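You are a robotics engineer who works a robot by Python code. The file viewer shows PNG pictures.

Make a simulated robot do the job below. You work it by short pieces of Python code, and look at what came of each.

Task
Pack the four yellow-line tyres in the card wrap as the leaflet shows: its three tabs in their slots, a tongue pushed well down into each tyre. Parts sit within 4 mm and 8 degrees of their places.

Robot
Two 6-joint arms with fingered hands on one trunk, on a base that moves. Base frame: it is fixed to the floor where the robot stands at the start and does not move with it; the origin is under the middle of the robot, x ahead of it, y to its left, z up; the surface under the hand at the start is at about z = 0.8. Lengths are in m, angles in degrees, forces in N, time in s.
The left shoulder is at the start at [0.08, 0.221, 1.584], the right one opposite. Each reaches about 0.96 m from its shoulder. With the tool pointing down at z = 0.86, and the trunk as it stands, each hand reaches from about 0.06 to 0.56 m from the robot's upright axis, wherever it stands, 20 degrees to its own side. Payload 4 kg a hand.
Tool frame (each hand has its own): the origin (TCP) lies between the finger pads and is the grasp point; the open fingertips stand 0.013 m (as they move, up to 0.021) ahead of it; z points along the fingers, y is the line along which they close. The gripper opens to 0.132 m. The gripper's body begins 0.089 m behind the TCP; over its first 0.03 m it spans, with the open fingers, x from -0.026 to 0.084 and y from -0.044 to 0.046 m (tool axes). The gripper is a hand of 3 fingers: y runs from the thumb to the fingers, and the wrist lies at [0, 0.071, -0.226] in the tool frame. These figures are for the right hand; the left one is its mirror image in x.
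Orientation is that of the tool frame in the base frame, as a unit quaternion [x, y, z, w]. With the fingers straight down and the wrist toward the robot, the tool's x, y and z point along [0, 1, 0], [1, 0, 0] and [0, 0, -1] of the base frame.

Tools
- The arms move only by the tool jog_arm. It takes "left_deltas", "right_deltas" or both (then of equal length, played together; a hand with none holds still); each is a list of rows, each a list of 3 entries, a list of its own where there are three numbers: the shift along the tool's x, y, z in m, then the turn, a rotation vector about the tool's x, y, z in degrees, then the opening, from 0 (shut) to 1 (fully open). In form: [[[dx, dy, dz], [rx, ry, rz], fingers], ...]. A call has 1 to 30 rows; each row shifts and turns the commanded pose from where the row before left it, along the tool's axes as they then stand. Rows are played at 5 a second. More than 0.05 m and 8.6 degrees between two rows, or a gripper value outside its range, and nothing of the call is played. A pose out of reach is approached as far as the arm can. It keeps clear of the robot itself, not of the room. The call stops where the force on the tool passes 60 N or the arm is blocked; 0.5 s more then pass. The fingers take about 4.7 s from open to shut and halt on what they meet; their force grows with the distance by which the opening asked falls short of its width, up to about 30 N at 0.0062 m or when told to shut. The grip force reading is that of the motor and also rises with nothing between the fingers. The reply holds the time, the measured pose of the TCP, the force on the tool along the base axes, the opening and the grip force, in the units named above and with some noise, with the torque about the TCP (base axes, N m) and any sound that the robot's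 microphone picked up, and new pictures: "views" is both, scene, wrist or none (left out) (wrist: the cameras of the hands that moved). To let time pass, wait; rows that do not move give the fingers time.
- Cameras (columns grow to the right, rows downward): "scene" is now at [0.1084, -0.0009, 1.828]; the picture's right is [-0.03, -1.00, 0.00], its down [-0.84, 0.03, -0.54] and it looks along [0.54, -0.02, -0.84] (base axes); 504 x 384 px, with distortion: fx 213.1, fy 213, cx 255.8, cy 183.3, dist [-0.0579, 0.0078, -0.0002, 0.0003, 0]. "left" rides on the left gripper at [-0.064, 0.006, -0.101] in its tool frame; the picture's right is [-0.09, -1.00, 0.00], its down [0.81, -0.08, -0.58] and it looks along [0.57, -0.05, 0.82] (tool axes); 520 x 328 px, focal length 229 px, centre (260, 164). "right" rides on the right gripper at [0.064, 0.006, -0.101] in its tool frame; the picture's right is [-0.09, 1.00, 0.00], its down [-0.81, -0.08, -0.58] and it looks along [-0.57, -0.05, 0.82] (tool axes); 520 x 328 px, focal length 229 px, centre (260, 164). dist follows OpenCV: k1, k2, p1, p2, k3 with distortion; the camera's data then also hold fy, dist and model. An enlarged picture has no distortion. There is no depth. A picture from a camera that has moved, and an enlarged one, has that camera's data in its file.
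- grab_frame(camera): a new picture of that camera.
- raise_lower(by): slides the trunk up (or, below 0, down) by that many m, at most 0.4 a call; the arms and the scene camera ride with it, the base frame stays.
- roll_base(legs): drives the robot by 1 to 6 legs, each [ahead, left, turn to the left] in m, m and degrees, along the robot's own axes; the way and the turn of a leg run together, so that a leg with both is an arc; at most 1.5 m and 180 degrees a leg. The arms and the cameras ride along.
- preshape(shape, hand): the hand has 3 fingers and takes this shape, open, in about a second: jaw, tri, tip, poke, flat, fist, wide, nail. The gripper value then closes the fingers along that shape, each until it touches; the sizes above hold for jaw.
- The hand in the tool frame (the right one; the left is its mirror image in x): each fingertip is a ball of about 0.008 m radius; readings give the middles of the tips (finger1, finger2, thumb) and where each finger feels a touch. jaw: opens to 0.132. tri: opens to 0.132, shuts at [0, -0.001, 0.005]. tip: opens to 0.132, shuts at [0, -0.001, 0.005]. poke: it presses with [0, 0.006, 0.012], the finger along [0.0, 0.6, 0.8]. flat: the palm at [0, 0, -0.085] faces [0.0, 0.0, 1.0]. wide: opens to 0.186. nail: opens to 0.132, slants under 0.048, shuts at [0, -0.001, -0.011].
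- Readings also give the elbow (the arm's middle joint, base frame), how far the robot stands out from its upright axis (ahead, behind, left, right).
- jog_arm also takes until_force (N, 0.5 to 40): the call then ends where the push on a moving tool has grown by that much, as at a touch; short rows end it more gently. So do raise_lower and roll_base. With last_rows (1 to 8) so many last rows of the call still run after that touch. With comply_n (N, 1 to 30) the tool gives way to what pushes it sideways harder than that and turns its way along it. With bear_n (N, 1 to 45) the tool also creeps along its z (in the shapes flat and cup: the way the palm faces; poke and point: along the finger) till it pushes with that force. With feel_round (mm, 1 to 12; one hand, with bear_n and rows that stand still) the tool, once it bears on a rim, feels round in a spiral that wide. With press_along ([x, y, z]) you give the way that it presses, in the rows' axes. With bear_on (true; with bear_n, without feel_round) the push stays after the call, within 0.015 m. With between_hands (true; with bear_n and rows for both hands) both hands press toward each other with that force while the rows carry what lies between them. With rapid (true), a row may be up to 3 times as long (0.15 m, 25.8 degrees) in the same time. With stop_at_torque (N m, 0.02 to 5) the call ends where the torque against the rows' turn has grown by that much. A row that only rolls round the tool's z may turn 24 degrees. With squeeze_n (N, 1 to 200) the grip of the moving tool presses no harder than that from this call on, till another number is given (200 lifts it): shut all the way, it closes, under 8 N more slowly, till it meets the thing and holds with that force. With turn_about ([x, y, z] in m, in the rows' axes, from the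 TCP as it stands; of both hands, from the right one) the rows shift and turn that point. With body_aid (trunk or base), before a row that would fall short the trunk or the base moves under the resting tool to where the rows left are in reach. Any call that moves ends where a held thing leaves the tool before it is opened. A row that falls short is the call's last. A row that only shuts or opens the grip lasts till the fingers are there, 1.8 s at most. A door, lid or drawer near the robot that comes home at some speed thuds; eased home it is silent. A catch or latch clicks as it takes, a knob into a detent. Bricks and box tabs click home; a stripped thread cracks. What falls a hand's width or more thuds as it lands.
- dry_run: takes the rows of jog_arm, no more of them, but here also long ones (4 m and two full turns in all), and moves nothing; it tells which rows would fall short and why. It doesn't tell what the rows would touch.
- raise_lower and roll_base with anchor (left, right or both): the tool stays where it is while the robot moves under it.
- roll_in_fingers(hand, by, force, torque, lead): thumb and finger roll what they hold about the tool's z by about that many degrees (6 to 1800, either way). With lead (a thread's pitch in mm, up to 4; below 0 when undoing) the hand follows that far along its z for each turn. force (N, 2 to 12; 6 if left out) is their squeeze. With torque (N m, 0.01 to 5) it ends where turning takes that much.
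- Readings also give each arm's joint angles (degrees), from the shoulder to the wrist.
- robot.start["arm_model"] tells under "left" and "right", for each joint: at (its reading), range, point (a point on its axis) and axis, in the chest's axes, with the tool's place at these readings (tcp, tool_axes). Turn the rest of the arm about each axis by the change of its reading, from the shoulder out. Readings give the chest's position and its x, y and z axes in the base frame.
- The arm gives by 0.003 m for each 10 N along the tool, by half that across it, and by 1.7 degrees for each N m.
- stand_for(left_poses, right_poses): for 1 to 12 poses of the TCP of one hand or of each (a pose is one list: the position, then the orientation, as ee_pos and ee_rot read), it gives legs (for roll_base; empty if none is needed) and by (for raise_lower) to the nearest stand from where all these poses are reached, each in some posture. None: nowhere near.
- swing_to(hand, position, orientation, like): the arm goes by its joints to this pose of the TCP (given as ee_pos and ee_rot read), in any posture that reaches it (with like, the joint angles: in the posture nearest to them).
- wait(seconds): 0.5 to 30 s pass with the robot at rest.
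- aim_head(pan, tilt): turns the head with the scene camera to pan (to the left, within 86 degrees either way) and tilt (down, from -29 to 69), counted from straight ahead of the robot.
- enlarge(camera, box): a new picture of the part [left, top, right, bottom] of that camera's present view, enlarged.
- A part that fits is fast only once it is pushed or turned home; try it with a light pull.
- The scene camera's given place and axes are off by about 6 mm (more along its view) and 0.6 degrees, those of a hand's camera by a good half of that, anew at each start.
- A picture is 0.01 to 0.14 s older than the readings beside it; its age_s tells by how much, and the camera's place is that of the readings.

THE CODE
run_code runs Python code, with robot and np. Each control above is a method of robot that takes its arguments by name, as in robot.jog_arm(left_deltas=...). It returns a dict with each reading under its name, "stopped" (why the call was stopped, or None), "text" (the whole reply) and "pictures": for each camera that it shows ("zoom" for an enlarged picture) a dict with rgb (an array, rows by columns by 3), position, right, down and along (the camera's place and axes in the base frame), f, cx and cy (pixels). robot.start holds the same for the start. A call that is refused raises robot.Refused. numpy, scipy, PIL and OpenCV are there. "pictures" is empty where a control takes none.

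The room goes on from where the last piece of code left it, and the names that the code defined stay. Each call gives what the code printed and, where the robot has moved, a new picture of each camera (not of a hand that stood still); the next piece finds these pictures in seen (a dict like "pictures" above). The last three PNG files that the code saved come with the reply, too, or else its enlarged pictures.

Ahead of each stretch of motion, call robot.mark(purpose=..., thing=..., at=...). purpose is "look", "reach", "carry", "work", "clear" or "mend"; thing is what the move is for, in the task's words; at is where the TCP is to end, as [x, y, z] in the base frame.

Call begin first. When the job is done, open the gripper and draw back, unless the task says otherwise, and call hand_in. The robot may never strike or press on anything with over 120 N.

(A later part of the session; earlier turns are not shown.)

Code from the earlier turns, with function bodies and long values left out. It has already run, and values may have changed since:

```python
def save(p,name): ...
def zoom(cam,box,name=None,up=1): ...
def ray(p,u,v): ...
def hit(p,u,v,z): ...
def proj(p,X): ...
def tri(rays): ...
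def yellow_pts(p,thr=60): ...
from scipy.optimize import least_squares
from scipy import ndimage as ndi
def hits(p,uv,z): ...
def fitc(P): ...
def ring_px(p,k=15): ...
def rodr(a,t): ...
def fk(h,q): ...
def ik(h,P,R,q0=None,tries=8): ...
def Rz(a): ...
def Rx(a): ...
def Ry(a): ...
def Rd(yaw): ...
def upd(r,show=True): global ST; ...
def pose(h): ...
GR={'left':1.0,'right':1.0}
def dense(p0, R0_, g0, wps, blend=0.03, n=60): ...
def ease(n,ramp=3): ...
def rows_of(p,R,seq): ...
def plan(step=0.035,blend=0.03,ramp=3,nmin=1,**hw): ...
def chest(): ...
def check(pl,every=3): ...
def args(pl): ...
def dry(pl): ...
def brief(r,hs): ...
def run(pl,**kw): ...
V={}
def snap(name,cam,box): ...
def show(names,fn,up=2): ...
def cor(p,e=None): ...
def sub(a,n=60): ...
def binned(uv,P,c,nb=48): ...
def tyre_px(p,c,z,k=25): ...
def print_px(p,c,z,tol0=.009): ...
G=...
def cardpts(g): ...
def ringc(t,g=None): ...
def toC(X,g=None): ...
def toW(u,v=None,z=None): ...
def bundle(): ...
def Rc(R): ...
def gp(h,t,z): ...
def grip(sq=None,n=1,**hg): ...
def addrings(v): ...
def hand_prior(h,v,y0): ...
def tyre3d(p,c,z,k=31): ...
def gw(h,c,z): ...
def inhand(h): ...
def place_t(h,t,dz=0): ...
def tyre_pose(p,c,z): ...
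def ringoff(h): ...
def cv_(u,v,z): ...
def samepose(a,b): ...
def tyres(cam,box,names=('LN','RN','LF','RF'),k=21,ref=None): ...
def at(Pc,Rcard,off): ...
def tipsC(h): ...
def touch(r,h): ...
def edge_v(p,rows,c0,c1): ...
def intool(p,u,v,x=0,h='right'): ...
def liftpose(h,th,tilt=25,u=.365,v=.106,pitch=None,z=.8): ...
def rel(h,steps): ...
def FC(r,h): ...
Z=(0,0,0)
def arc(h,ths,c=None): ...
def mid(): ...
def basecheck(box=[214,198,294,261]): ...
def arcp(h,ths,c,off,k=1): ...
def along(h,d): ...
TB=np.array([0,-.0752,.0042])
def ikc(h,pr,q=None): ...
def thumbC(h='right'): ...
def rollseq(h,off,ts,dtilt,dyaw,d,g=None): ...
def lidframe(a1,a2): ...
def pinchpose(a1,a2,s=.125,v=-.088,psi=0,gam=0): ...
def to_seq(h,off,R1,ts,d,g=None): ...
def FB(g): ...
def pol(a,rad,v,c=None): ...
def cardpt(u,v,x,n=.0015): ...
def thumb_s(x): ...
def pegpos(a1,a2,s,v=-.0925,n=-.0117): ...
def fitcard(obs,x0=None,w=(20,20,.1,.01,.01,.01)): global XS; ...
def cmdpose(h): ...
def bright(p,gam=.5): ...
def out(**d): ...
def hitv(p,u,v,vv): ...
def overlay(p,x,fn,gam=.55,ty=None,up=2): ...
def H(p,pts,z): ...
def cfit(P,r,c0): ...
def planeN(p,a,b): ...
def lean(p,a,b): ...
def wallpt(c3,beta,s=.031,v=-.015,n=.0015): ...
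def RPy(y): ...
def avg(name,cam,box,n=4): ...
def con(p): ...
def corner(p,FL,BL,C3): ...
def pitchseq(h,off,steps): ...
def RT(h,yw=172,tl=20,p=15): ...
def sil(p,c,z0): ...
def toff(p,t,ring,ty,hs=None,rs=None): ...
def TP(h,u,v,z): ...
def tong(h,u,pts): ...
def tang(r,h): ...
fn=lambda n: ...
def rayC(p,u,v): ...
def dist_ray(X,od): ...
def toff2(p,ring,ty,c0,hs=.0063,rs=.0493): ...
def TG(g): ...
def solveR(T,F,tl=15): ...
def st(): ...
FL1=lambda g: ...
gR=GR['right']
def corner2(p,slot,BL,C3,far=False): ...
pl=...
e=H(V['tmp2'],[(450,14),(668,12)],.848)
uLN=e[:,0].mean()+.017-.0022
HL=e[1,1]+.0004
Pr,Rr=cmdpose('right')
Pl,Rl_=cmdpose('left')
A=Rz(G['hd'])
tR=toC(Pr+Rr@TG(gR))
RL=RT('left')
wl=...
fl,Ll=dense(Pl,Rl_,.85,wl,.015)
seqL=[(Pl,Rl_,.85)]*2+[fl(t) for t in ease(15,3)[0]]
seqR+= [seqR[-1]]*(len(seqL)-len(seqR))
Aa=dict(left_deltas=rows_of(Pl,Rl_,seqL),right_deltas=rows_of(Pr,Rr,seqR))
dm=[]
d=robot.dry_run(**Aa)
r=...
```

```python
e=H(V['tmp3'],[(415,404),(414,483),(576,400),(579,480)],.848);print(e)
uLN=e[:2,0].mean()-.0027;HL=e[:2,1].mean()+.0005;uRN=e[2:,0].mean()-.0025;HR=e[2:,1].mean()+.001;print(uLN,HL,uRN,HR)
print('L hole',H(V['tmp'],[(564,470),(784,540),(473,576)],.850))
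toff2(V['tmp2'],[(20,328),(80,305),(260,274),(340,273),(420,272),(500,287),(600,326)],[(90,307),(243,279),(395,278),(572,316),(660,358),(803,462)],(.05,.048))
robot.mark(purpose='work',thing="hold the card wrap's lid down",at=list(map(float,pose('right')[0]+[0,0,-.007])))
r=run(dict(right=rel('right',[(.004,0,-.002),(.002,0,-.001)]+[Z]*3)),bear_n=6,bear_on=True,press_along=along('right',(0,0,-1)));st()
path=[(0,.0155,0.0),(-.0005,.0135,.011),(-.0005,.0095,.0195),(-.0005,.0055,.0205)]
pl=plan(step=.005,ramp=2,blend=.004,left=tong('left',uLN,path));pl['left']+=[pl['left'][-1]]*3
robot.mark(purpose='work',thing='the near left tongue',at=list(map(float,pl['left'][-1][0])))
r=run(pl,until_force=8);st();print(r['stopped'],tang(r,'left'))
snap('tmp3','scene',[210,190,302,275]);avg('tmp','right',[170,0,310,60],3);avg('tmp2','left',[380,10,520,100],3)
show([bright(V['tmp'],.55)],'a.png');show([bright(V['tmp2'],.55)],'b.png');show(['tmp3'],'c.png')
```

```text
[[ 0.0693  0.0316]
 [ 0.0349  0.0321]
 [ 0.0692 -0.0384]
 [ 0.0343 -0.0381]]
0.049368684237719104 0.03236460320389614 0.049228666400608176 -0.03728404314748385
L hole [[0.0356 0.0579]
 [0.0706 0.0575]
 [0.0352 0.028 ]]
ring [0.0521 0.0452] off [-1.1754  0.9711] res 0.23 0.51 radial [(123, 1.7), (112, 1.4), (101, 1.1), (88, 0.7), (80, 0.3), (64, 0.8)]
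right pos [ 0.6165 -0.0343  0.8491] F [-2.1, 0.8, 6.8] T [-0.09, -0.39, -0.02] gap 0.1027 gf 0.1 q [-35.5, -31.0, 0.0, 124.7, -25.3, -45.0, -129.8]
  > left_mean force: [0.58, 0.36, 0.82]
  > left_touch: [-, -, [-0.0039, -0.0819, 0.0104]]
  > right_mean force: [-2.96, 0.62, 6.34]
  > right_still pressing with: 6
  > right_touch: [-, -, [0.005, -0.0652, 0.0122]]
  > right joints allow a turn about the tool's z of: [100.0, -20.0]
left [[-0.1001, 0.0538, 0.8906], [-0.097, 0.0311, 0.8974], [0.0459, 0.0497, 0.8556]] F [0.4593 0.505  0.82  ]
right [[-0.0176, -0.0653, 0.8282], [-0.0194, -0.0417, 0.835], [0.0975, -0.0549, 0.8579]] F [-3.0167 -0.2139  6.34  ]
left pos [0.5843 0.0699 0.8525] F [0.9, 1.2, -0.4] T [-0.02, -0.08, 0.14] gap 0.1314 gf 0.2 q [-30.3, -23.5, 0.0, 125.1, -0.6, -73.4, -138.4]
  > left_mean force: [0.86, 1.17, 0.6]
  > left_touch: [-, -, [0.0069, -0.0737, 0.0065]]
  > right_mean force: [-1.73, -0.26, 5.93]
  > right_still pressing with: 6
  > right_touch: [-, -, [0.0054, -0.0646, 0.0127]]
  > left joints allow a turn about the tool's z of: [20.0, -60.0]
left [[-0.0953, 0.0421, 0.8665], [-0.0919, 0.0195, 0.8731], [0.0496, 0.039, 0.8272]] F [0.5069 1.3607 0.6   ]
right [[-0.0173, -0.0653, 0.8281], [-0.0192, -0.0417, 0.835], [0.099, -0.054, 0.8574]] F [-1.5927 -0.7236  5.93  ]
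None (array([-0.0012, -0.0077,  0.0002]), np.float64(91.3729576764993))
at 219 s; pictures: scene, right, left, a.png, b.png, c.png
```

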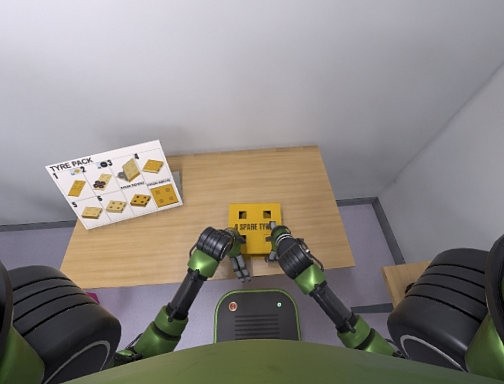

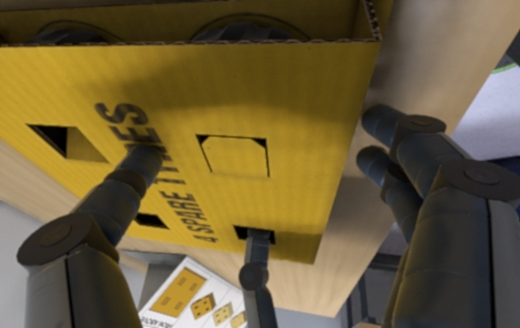

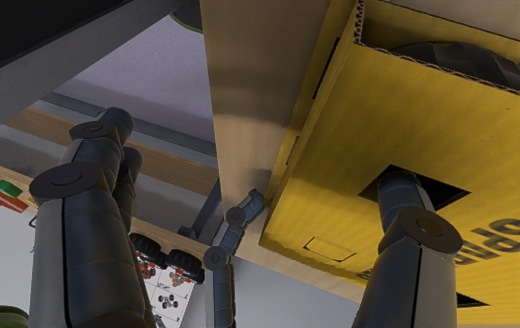

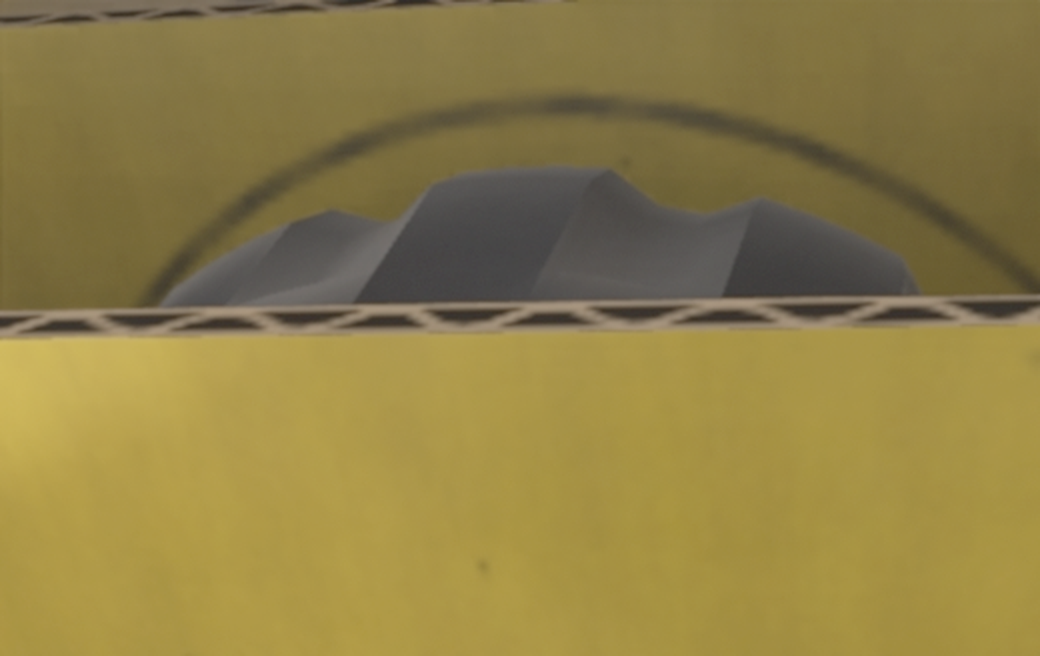

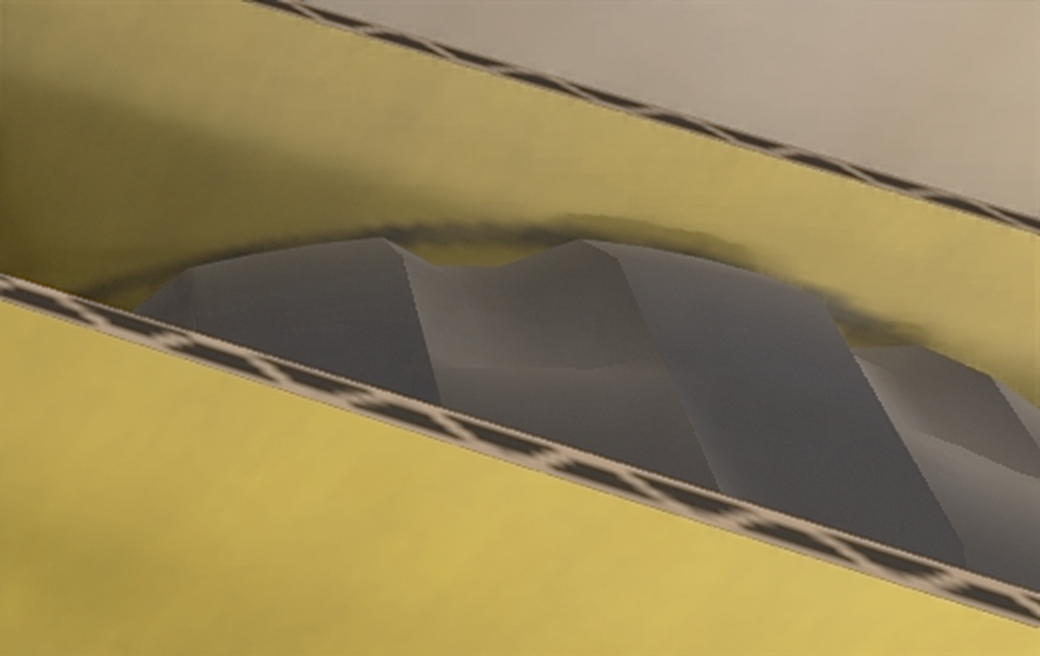

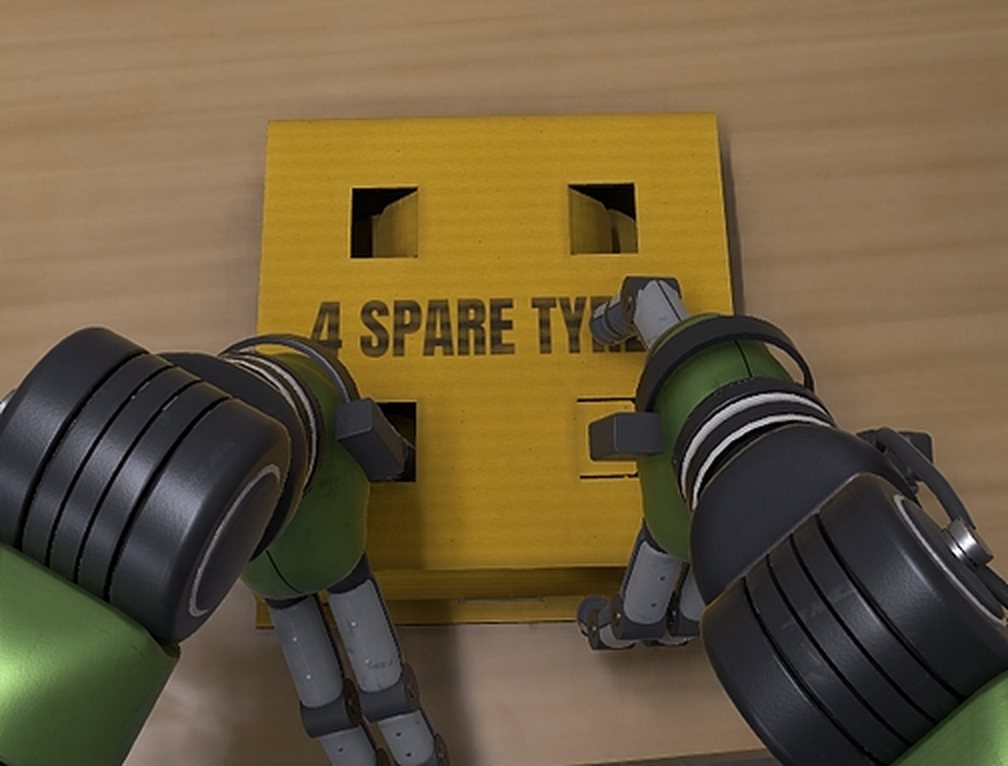

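```python
toff2(V['tmp'],[(155,290),(240,210),(340,152),(450,117),(580,104),(700,117),(820,153),(930,207),(1020,275)],[(165,300),(327,210),(437,184),(607,168),(762,198),(900,259)],(.045,-.055))
toff2(V['tmp2'],[(100,292),(170,268),(260,245),(380,230),(450,230),(530,235),(650,238),(740,258)],[(187,269),(385,237),(582,238),(812,291),(917,347)],(.05,.046))
ref=H(V['tmp2'],[(385,237),(582,238)],.8093);print(ref,H(V['tmp2'],[(245,0),(1039,234)],.803))
pl=dict(left=rel('left',[(0,-.0012,-.0003),(0,-.0012,-.0003),(0,-.0008,-.0002)]+[Z]*3))
r=run(pl,until_force=5);st();print(r['stopped'],tang(r,'left'))
avg('tmp','right',[170,0,310,60],3);avg('tmp2','left',[380,10,520,100],3)
show([bright(V['tmp'],.55)],'a.png');show([bright(V['tmp2'],.55)],'b.png')
```

```text
ring [ 0.0506 -0.0552] off [0.0768 2.375 ] res 0.12 0.4 radial [(-56, -1.6), (-73, -2.4), (-82, -2.8), (-96, -2.3), (-108, -2.1), (-119, -2.1)]
ring [0.0529 0.0464] off [-2.3335  0.5828] res 0.39 0.13 radial [(124, 1.7), (113, 1.4), (102, 1.1), (88, 0.6), (81, 0.0)]
[[0.0328 0.093 ]
 [0.0418 0.0956]] [[0.0204 0.1   ]
 [0.0644 0.0997]]
left pos [0.5831 0.0671 0.8517] F [1.1, 1.7, 0.6] T [0.02, -0.02, 0.11] gap 0.1317 gf 0.0 q [-31.0, -23.1, 0.0, 124.8, -1.0, -73.6, -137.8]
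  > left_mean force: [0.72, 1.8, 0.36]
  > left_touch: [-, -, [0.0079, -0.0742, 0.0049]]
  > right_mean force: [-1.21, -0.45, 5.86]
  > right_still pressing with: 6
  > right_touch: [-, -, [0.0035, -0.0645, 0.0127]]
  > left joints allow a turn about the tool's z of: [20.0, -60.0]
left [[-0.0956, 0.0393, 0.8659], [-0.0923, 0.0166, 0.8725], [0.0491, 0.0357, 0.8262]] F [0.1998 1.9283 0.36  ]
right [[-0.0177, -0.0658, 0.8269], [-0.0195, -0.0422, 0.8338], [0.0987, -0.0548, 0.8562]] F [-1.0406 -0.764   5.86  ]
None (array([-0.0002, -0.0081,  0.0018]), np.float64(102.47814625028593))
at 221 s; pictures: scene, left, a.png, b.png
```

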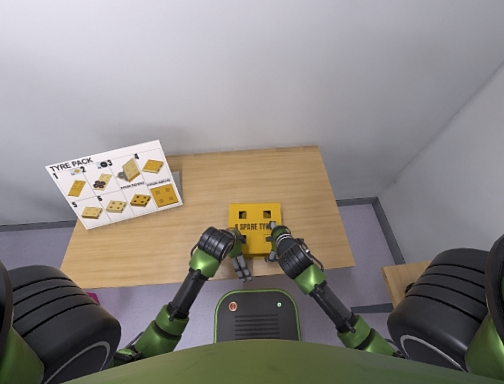

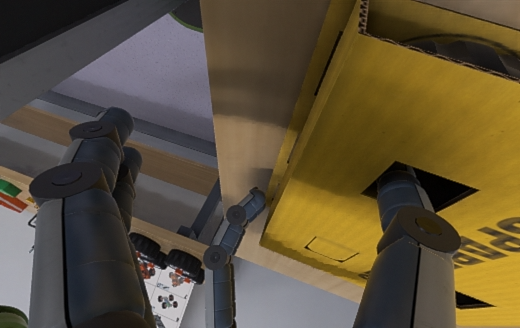

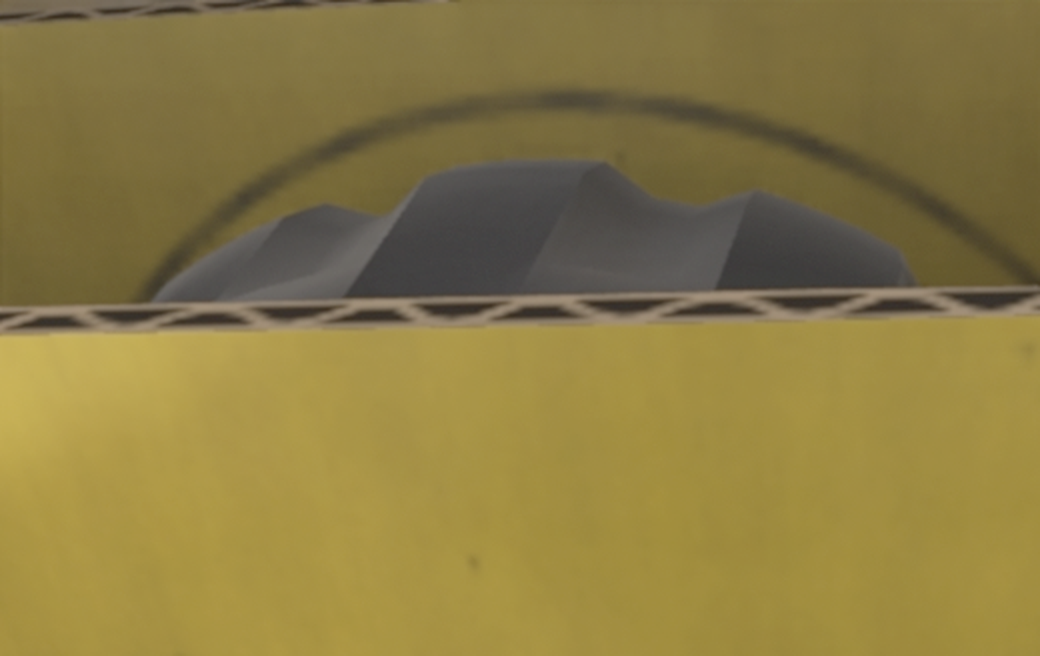

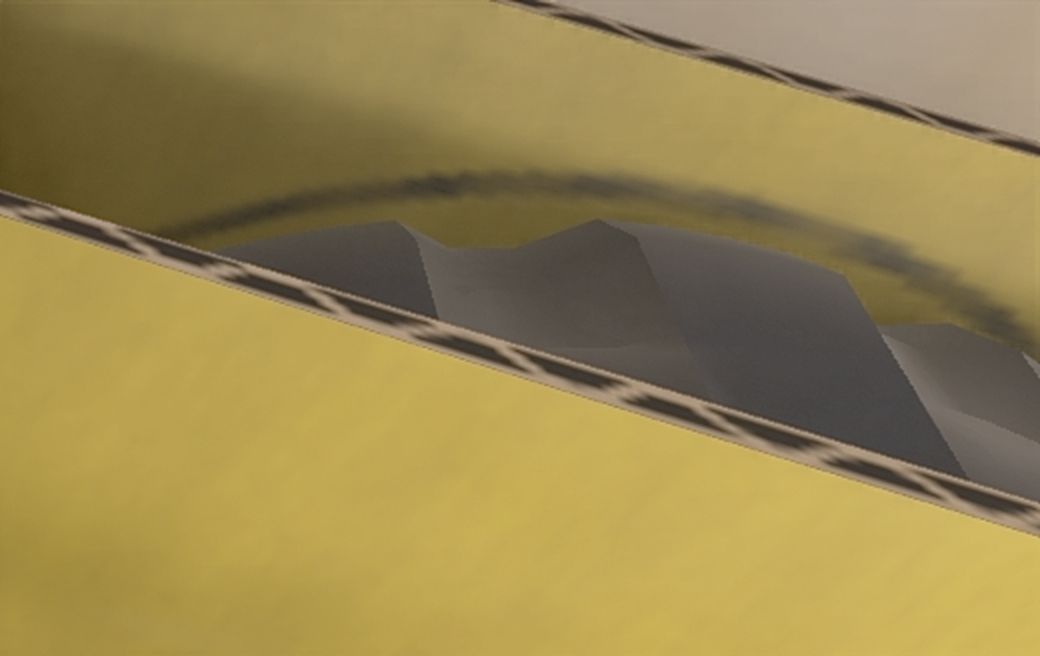

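```python
toff2(V['tmp2'],[(180,232),(260,208),(350,191),(450,182),(560,183),(660,191),(760,211),(860,243),(940,281),(1010,325)],[(225,246),(397,219),(598,218),(843,273),(950,323)],(.05,.046))
print(H(V['tmp2'],[(397,219),(598,218)],.8093)-ref,H(V['tmp2'],[(492,0),(1039,156)],.803))
t0=thumbC('left');u0=t0[0]
pts=[(u0,HL+d,.847-h) for d,h in ((.006,.021),(.010,.019),(.0135,.015),(.016,.009),(.017,.002),(.017,-.006),(.016,-.016))]+[(u0+.006,HL+.015,.872),(u0+.022,HL+.015,.875),(u0+.040,HL+.015,.873),(u0+.049,HL+.015,.868),(u0+.051,HL+.015,.863)]
pl=dict(left=[TP('left',*p) for p in pts])
robot.mark(purpose='clear',thing='the near left tongue',at=list(map(float,pl['left'][-1][0])))
r=run(pl);st()
snap('tmp3','scene',[210,190,302,275]);avg('tmp','left',[230,100,380,200],3);avg('tmp2','left',[290,0,450,70],3)
show([bright(V['tmp'],.55)],'a.png');show([bright(V['tmp2'],.55)],'b.png');show(['tmp3'],'c.png')
```

```text
ring [0.0511 0.0454] off [-1.6923 -0.8033] res 0.18 0.04 radial [(123, 0.2), (113, -0.1), (102, -0.4), (88, -0.9), (80, -1.1)]
[[-0.0016 -0.0027]
 [-0.0016 -0.0026]] [[0.0305 0.0993]
 [0.0595 0.0992]]
left pos [0.6354 0.0648 0.8868] F [-0.4, -0.2, 0.5] T [0.0, 0.0, 0.0] gap 0.1318 gf 0.1 q [-23.4, -15.4, 0.0, 125.3, 3.0, -82.0, -145.8]
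  > right_still pressing with: 6
  > right_touch: [-, -, [0.0047, -0.0648, 0.012]]
  > left joints allow a turn about the tool's z of: [20.0, -50.0]
left [[-0.0446, 0.052, 0.901], [-0.0415, 0.0294, 0.9076], [0.1004, 0.0471, 0.8607]] F [-0.33   -0.3019  0.5   ]
right [[-0.0172, -0.066, 0.8273], [-0.019, -0.0424, 0.8341], [0.0991, -0.0549, 0.8569]] F [-0.1376 -0.2471  5.5   ]
at 224 s; pictures: scene, left, a.png, b.png, c.png
```

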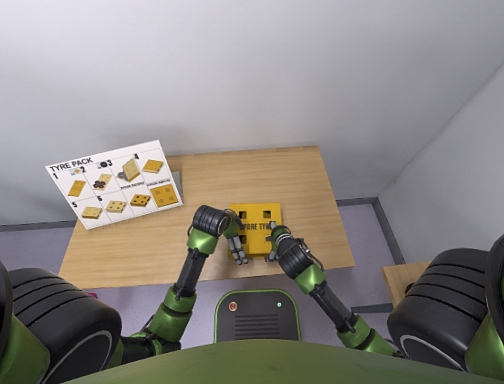

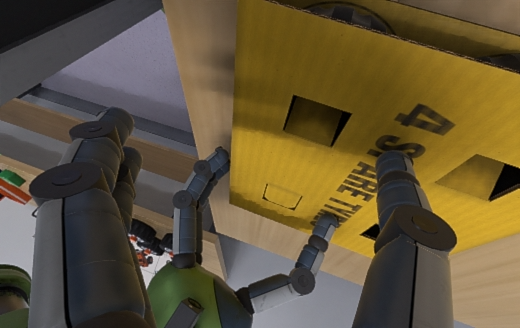

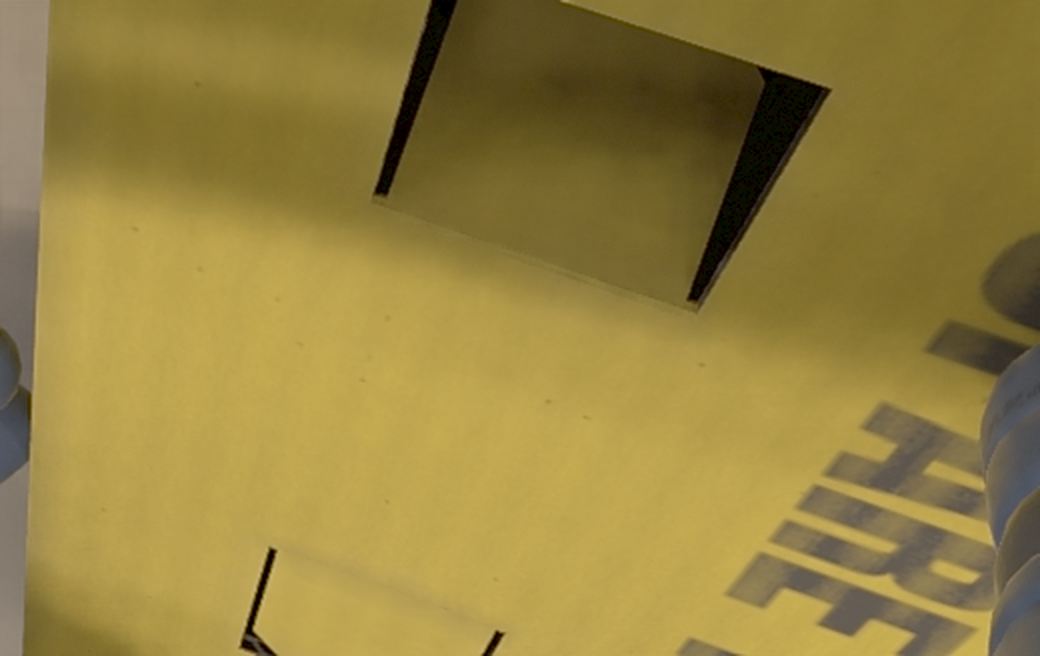

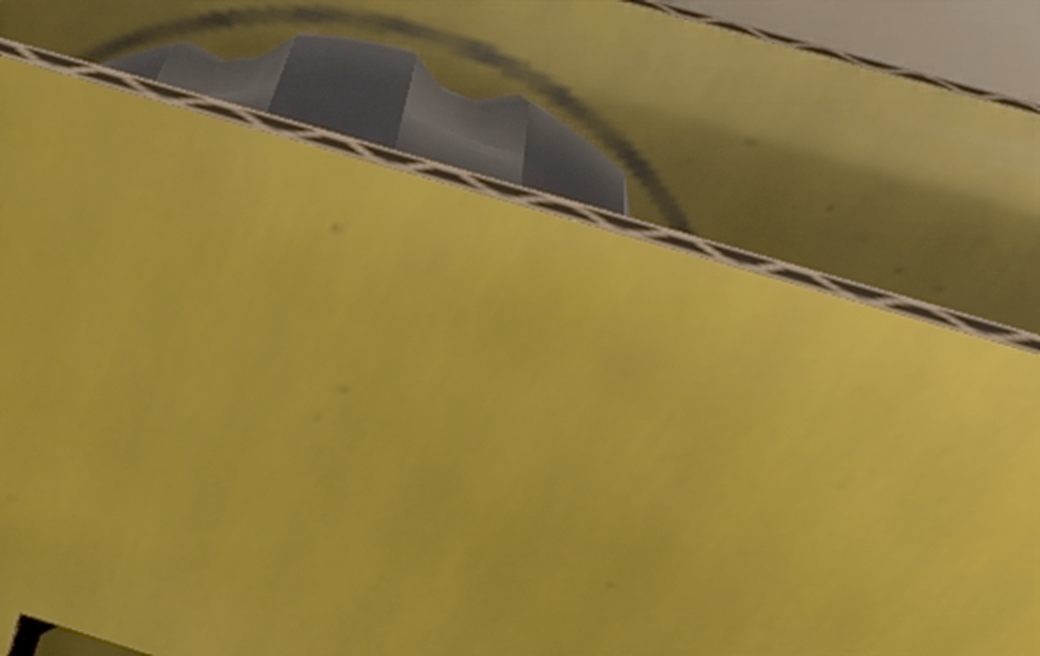

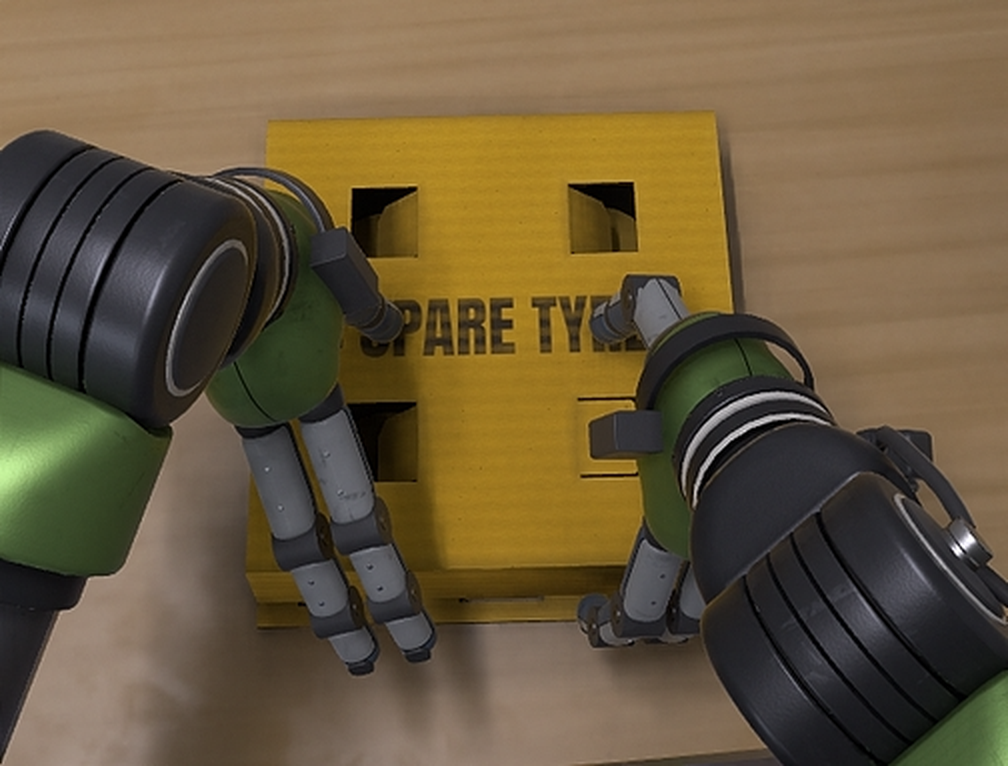

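```python
toff2(V['tmp2'],[(100,54),(160,31),(230,18),(310,14),(400,26),(490,57),(560,96),(630,156),(680,220)],[(110,63),(183,43),(297,35),(415,54),(522,97),(620,170)],(.05,.046))
avg('tA','scene',[236,205,276,225],6);avg('tB','scene',[234,230,254,248],6);avg('tC','left',[420,135,520,215],4)
show([bright(V['tA'],.5)],'a.png');show([bright(V['tB'],.45)],'b.png');show([bright(V['tC'],.55)],'c.png')
```

```text
ring [0.0511 0.0461] off [-0.2603 -0.7849] res 0.14 0.05 radial [(120, -0.6), (113, -0.6), (101, -0.7), (90, -0.8), (78, -0.8), (66, -0.8)]
at 224 s; pictures: a.png, b.png, c.png
```

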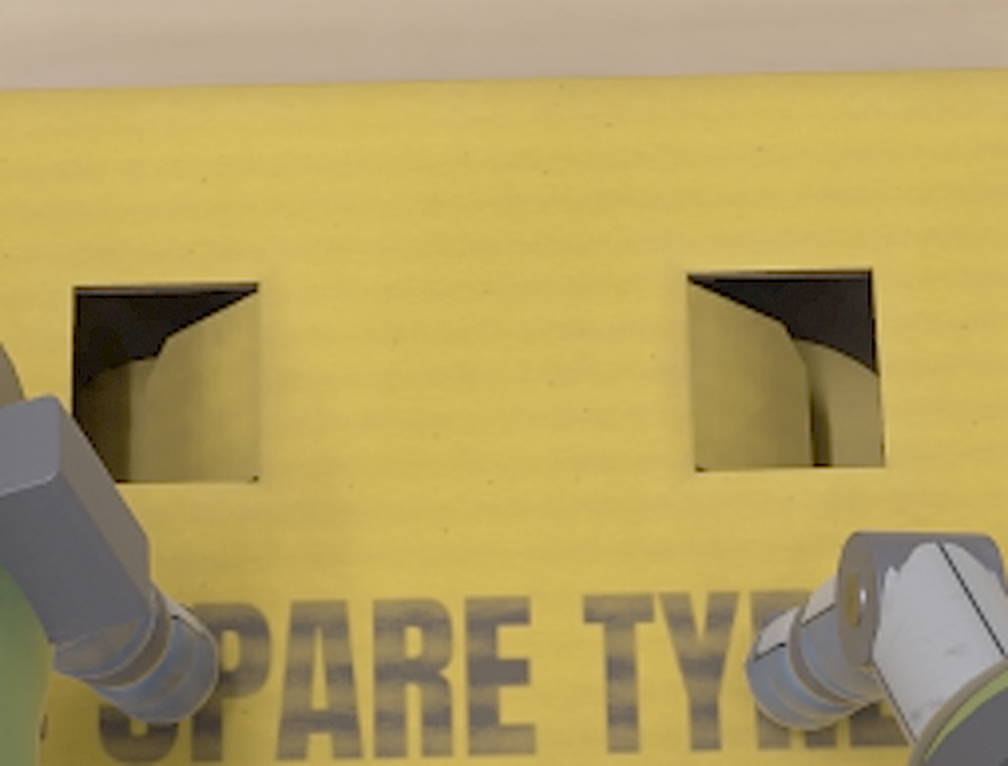

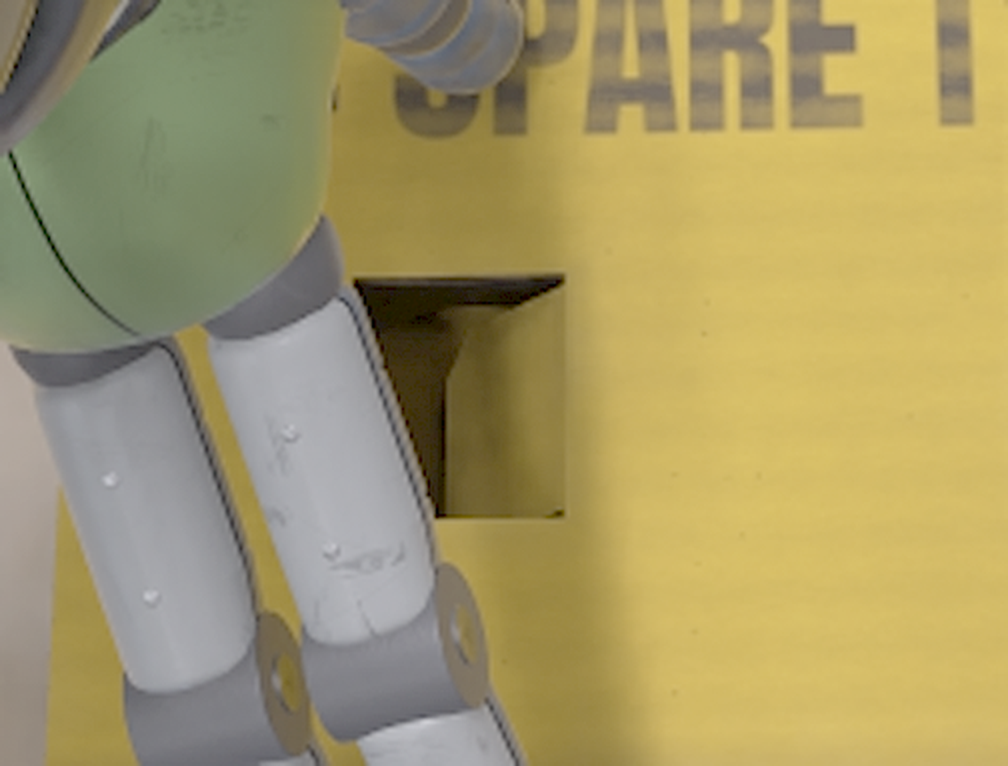

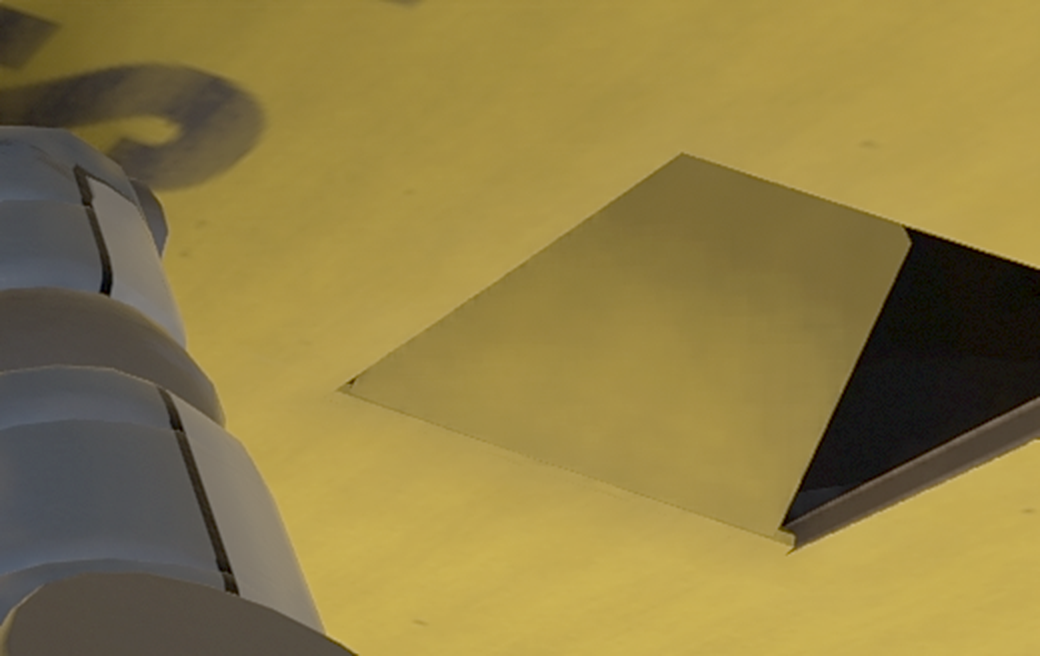

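```python
def eang(p,a,b,hinge,ref,s):
    # side plane from the hole's own side edge; angle of the tongue edge in it
    hp=H(p,hinge,.849);ax=np.r_[hp[1]-hp[0],0];ax/=np.linalg.norm(ax)
    out=[]
    for q in ((a,b),ref):
        d=np.cross(planeN(p,*q),ax);d*=np.sign(d[1]*s);out.append(np.degrees(np.arctan2(-d[2],np.hypot(d[0],d[1]))))
    return out,np.degrees(np.arctan2(ax[1],ax[0]))
print('LF',eang(V['tC'],(780,528),(911,245),[(336,389),(789,553)],((336,389),(683,153)),1))
def tipang(p,hinge,tip,s,L=.0293):
    h0=H(p,[hinge],.848)[0];o,d=rayC(p,*tip);best=[]
    for th in np.arange(20,100,.5):
        a=np.radians(th);v=h0[1]+s*(L*np.cos(a)+.0015*np.sin(a));z=.8465-L*np.sin(a)+.0015*np.cos(a)
        X=o+d*(z-o[2])/d[2];best.append((abs(X[1]-v),th))
    return min(best)[1]
print('LF',tipang(V['tA'],(260,440),(144,440),1),'RF',tipang(V['tA'],(694,430),(811,430),-1),'LN',tipang(V['tB'],(566,450),(445,450),1))
fe=H(V['tmp3'],[(257,628),(560,622)],.803);print('front edge',fe)
hh=H(V['tA'],[(260,283),(260,482),(687,273),(695,472)],.848);print(hh)
for nm,p,pts in (('LF',V['tA'],[(80,388),(105,370),(130,361),(157,357)]),('RF',V['tA'],[(800,340),(830,346),(855,358),(877,376)]),('LF0',V['s7'],[(130,378),(160,372),(205,374)]),('RF0',V['s7'],[(750,368),(790,364),(840,378),(880,402)]),('LN',V['tB'],[(400,325),(445,308),(480,304),(510,307)])):
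    X=H(p,pts,.803);print(nm,X.round(4).tolist(),[cfit(X,rr,X.mean(0)-[.025,0])[0] for rr in (.0275,)],[least_squares(lambda c:np.linalg.norm(X-c,axis=1)-rr,X.mean(0)-[.025,0]).x for rr in (.026,.0275)])
print(H(V['s7'],[(262,345),(260,547),(695,342),(699,543)],.848))
```

```text
LF ([np.float64(49.323066990221996), np.float64(1.3116088717749093)], np.float64(-1.9399348121880724))
LF 49.5 RF 49.0 LN 53.5
front edge [[-0.0128  0.1018]
 [-0.0138 -0.0291]]
[[ 0.1724  0.0303]
 [ 0.1375  0.0303]
 [ 0.1723 -0.0397]
 [ 0.1373 -0.0395]]
LF [[0.1744, 0.063], [0.1777, 0.0588], [0.1792, 0.0545], [0.1798, 0.0499]] [array([0.1527, 0.0466])] [array([0.1542, 0.0471]), array([0.1528, 0.0465])]
RF [[0.18, -0.0606], [0.1787, -0.0657], [0.1764, -0.0699], [0.1729, -0.0734]] [array([ 0.1533, -0.0545])] [array([ 0.1548, -0.0551]), array([ 0.1534, -0.0544])]
LF0 [[0.1717, 0.0545], [0.1727, 0.0494], [0.1721, 0.0417]] [array([0.1452, 0.0474])] [array([0.1467, 0.0474]), array([0.1452, 0.0474])]
RF0 [[0.1707, -0.0514], [0.1712, -0.0583], [0.1684, -0.0667], [0.1638, -0.0732]] [array([ 0.1436, -0.0548])] [array([ 0.1451, -0.0552]), array([ 0.1436, -0.0547])]
LN [[0.0784, 0.0575], [0.0808, 0.0508], [0.0813, 0.0455], [0.0807, 0.041]] [array([0.0537, 0.0456])] [array([0.0552, 0.0458]), array([0.0537, 0.0456])]
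[[ 0.1573  0.0301]
 [ 0.1225  0.0305]
 [ 0.1559 -0.0402]
 [ 0.1213 -0.0393]]
at 224 s; pictures: none, as the robot has not moved
```

```python
print(toC(np.array(V['sT']['position'])),V['sT']['cam'],toC(np.array(V['tA']['position'])))
show([bright(V['sT'],.6)],'a.png');show([bright(V['s2RN'],.6)],'b.png');show([bright(V['l8LN'],.6)],'c.png')
```

```text
[-0.1977 -0.0025  1.6479] scene [-0.2034 -0.0028  1.6483]
at 224 s; pictures: a.png, b.png, c.png
```

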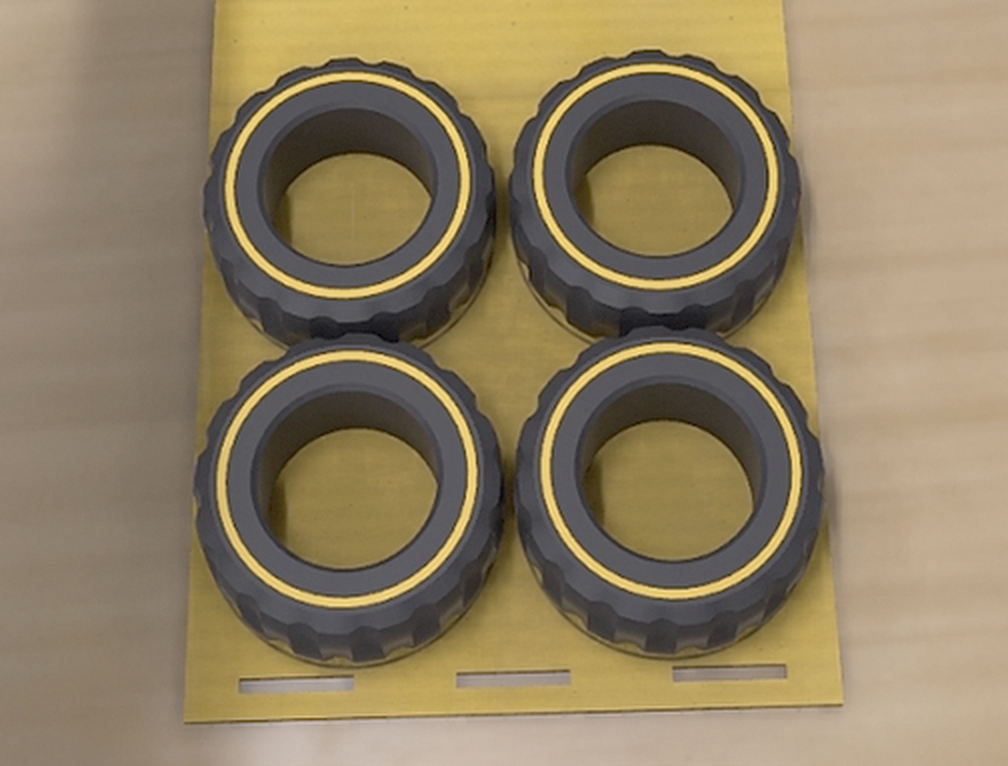

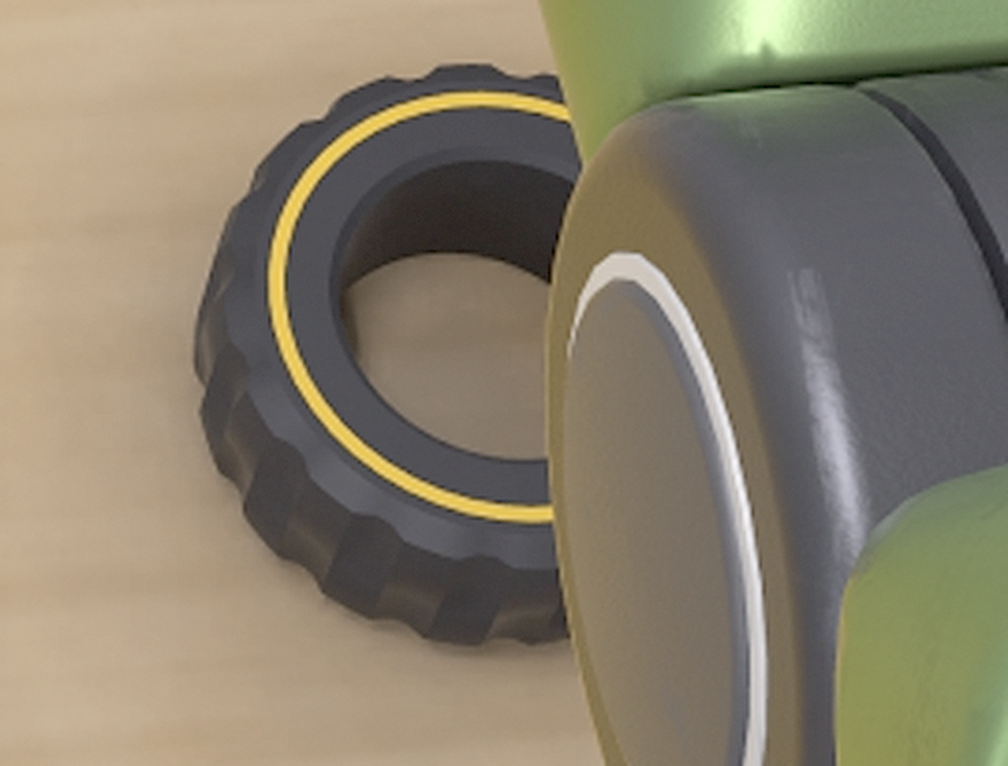

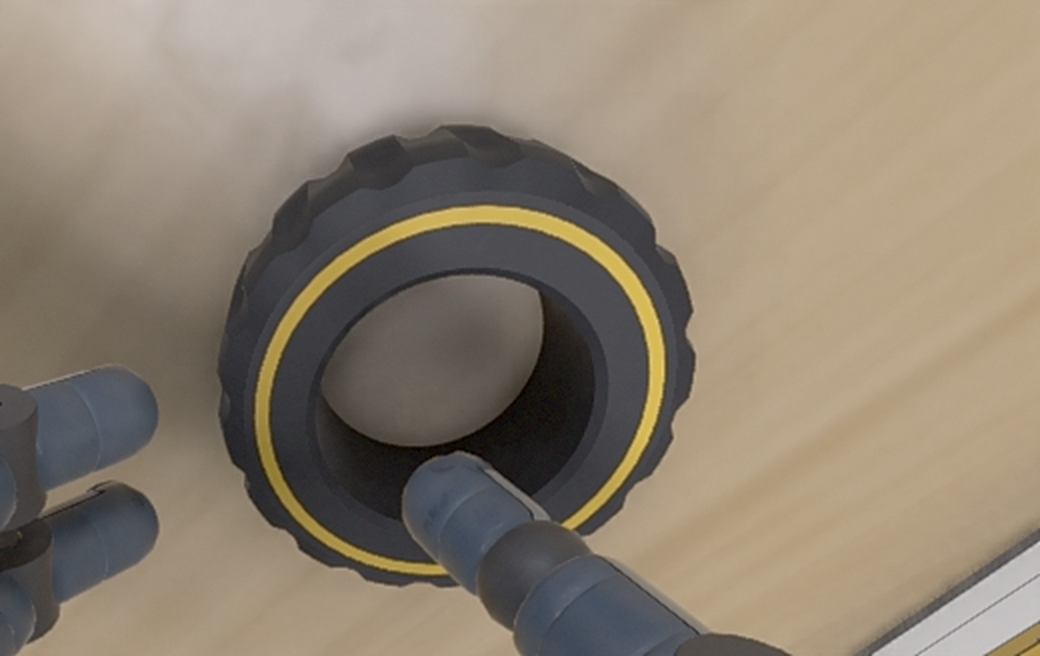

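```python
p=V['sT']
D={'LF':([(350,76),(229,188),(345,294),(466,180)],[(290,183),(320,160),(357,152),(395,160),(422,182)]),
'RF':([(652,68),(538,180),(658,285),(773,176)],[(582,179),(610,153),(648,144),(690,154),(722,182)]),
'LN':([(348,356),(222,482),(346,602),(471,476)],[(285,463),(315,437),(355,427),(395,436),(426,463)]),
'RN':([(666,347),(546,470),(674,594),(796,468)],[(592,457),(620,430),(662,420),(705,429),(739,457)])}
fc=H(p,[(184,721),(844,704)],.803);print(fc)
for k,(y,b) in D.items():
    Y=H(p,y,.8425);c=least_squares(lambda c:np.linalg.norm(Y-c[:2],axis=1)-c[2],np.r_[Y.mean(0),.04]).x
    for zb in(.803,.805):
        B=H(p,b,zb);print(k,c,zb,np.linalg.norm(B-c[:2],axis=1))
def bore(p,pts,zb=.805,rr=.029):
    X=H(p,pts,zb);return least_squares(lambda c:np.linalg.norm(X-c,axis=1)-rr,X.mean(0)-[.025,0]).x
print(bore(V['tA'],[(80,388),(105,370),(130,361),(157,357)]),bore(V['tA'],[(800,340),(830,346),(855,358),(877,376)]),bore(V['tB'],[(400,325),(445,308),(480,304),(510,307)]))
```

```text
[[-0.0003  0.1055]
 [-0.0006 -0.1065]]
LF [0.168  0.0525 0.0405] 0.803 [0.0295 0.0296 0.0295 0.0296 0.0295]
LF [0.168  0.0525 0.0405] 0.805 [0.0288 0.0287 0.0286 0.0289 0.029 ]
RF [ 0.1683 -0.053   0.0404] 0.803 [0.0291 0.0296 0.0295 0.0294 0.0296]
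RF [ 0.1683 -0.053   0.0404] 0.805 [0.0287 0.0288 0.0286 0.0286 0.0291]
LN [0.0656 0.0516 0.0401] 0.803 [0.0294 0.0297 0.0295 0.0294 0.0291]
LN [0.0656 0.0516 0.0401] 0.805 [0.0289 0.029  0.0288 0.0288 0.0288]
RN [ 0.0657 -0.0527  0.0404] 0.803 [0.0294 0.0297 0.0292 0.0295 0.03  ]
RN [ 0.0657 -0.0527  0.0404] 0.805 [0.0291 0.0291 0.0285 0.0289 0.0295]
[0.1505 0.0458] [ 0.1512 -0.0535] [0.0515 0.0453]
at 224 s; pictures: none, as the robot has not moved
```

```python
def edgey(p,xs,yf,w=7):
    a=np.asarray(p['rgb']).astype(float);a=a[...,0]-a[...,2]*.8;out=[]
    for x in xs:
        y0=yf(x);ys=np.arange(y0-2*w,y0+2*w+.1,.5)
        pr=np.mean([ndi.map_coordinates(a,[(ys+yf(x+dx)-y0)/2-.5,np.full_like(ys,(x+dx)/2-.5)],order=1) for dx in(-2,0,2)],0)
        lo,hi=pr[:10].mean(),pr[-12:].mean();i=np.argmax(pr>(lo+hi)/2);out.append((x,ys[i]))
    return out
def fitb(p,pts,xs):
    pts=np.array(pts,float);yf=np.poly1d(np.polyfit(pts[:,0],pts[:,1],2));e=edgey(p,xs,yf,5)
    X=H(p,e,.8076);s=least_squares(lambda c:np.linalg.norm(X-c,axis=1)-.0288,X.mean(0)-[.025,0],loss='soft_l1',f_scale=.0002);return s.x,np.round(s.fun.std()*1000,2)
p=V['sT']
for k,(y,b) in D.items():
    Y=H(p,y,.8451);c=least_squares(lambda c:np.linalg.norm(Y-c[:2],axis=1)-c[2],np.r_[Y.mean(0),.04]).x
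    print('cal',k,c,fitb(p,b,np.arange(b[0][0],b[-1][0],4)),fitb(p,b,np.arange(b[2][0]-10,b[-1][0]-8,3)),fitb(p,b,np.arange(b[0][0]+8,b[2][0]+10,3)))
print('RF0',fitb(V['s7'],[(750,368),(790,364),(840,378),(880,402)],np.arange(756,876,4)),'LF0',fitb(V['s7'],[(84,398),(130,378),(160,372),(205,374)],np.arange(86,200,4)))
print('RF',fitb(V['tA'],[(800,340),(830,346),(855,358),(877,376)],np.arange(802,872,3)),'LF',fitb(V['tA'],[(80,388),(105,370),(130,361),(157,357)],np.arange(84,152,3)))
avg('tD','right',[0,0,150,70],6);avg('tE','left',[440,30,520,90],6);avg('tF','right',[320,0,420,63],3)
show([bright(V['tD'],.5)],'a.png');show([bright(V['tE'],.5)],'b.png');show([bright(V['tF'],.6)],'c.png')
```

```text
cal LF [0.1668 0.0524 0.0404] (array([0.1657, 0.0522]), np.float64(0.07)) (array([0.1657, 0.052 ]), np.float64(0.05)) (array([0.1657, 0.0523]), np.float64(0.05))
cal RF [ 0.1671 -0.0529  0.0402] (array([ 0.166 , -0.0529]), np.float64(0.14)) (array([ 0.1661, -0.0529]), np.float64(0.06)) (array([ 0.1661, -0.053 ]), np.float64(0.06))
cal LN [0.0648 0.0515 0.04  ] (array([0.064 , 0.0512]), np.float64(0.06)) (array([0.064 , 0.0511]), np.float64(0.06)) (array([0.064 , 0.0511]), np.float64(0.05))
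cal RN [ 0.0648 -0.0526  0.0402] (array([ 0.0639, -0.0525]), np.float64(0.09)) (array([ 0.0639, -0.0526]), np.float64(0.04)) (array([ 0.0639, -0.0524]), np.float64(0.05))
RF0 (array([ 0.1401, -0.0538]), np.float64(0.05)) LF0 (array([0.1417, 0.0483]), np.float64(0.53))
RF (array([ 0.1498, -0.0534]), np.float64(0.04)) LF (array([0.1491, 0.046 ]), np.float64(0.24))
at 224 s; pictures: a.png, b.png, c.png
```

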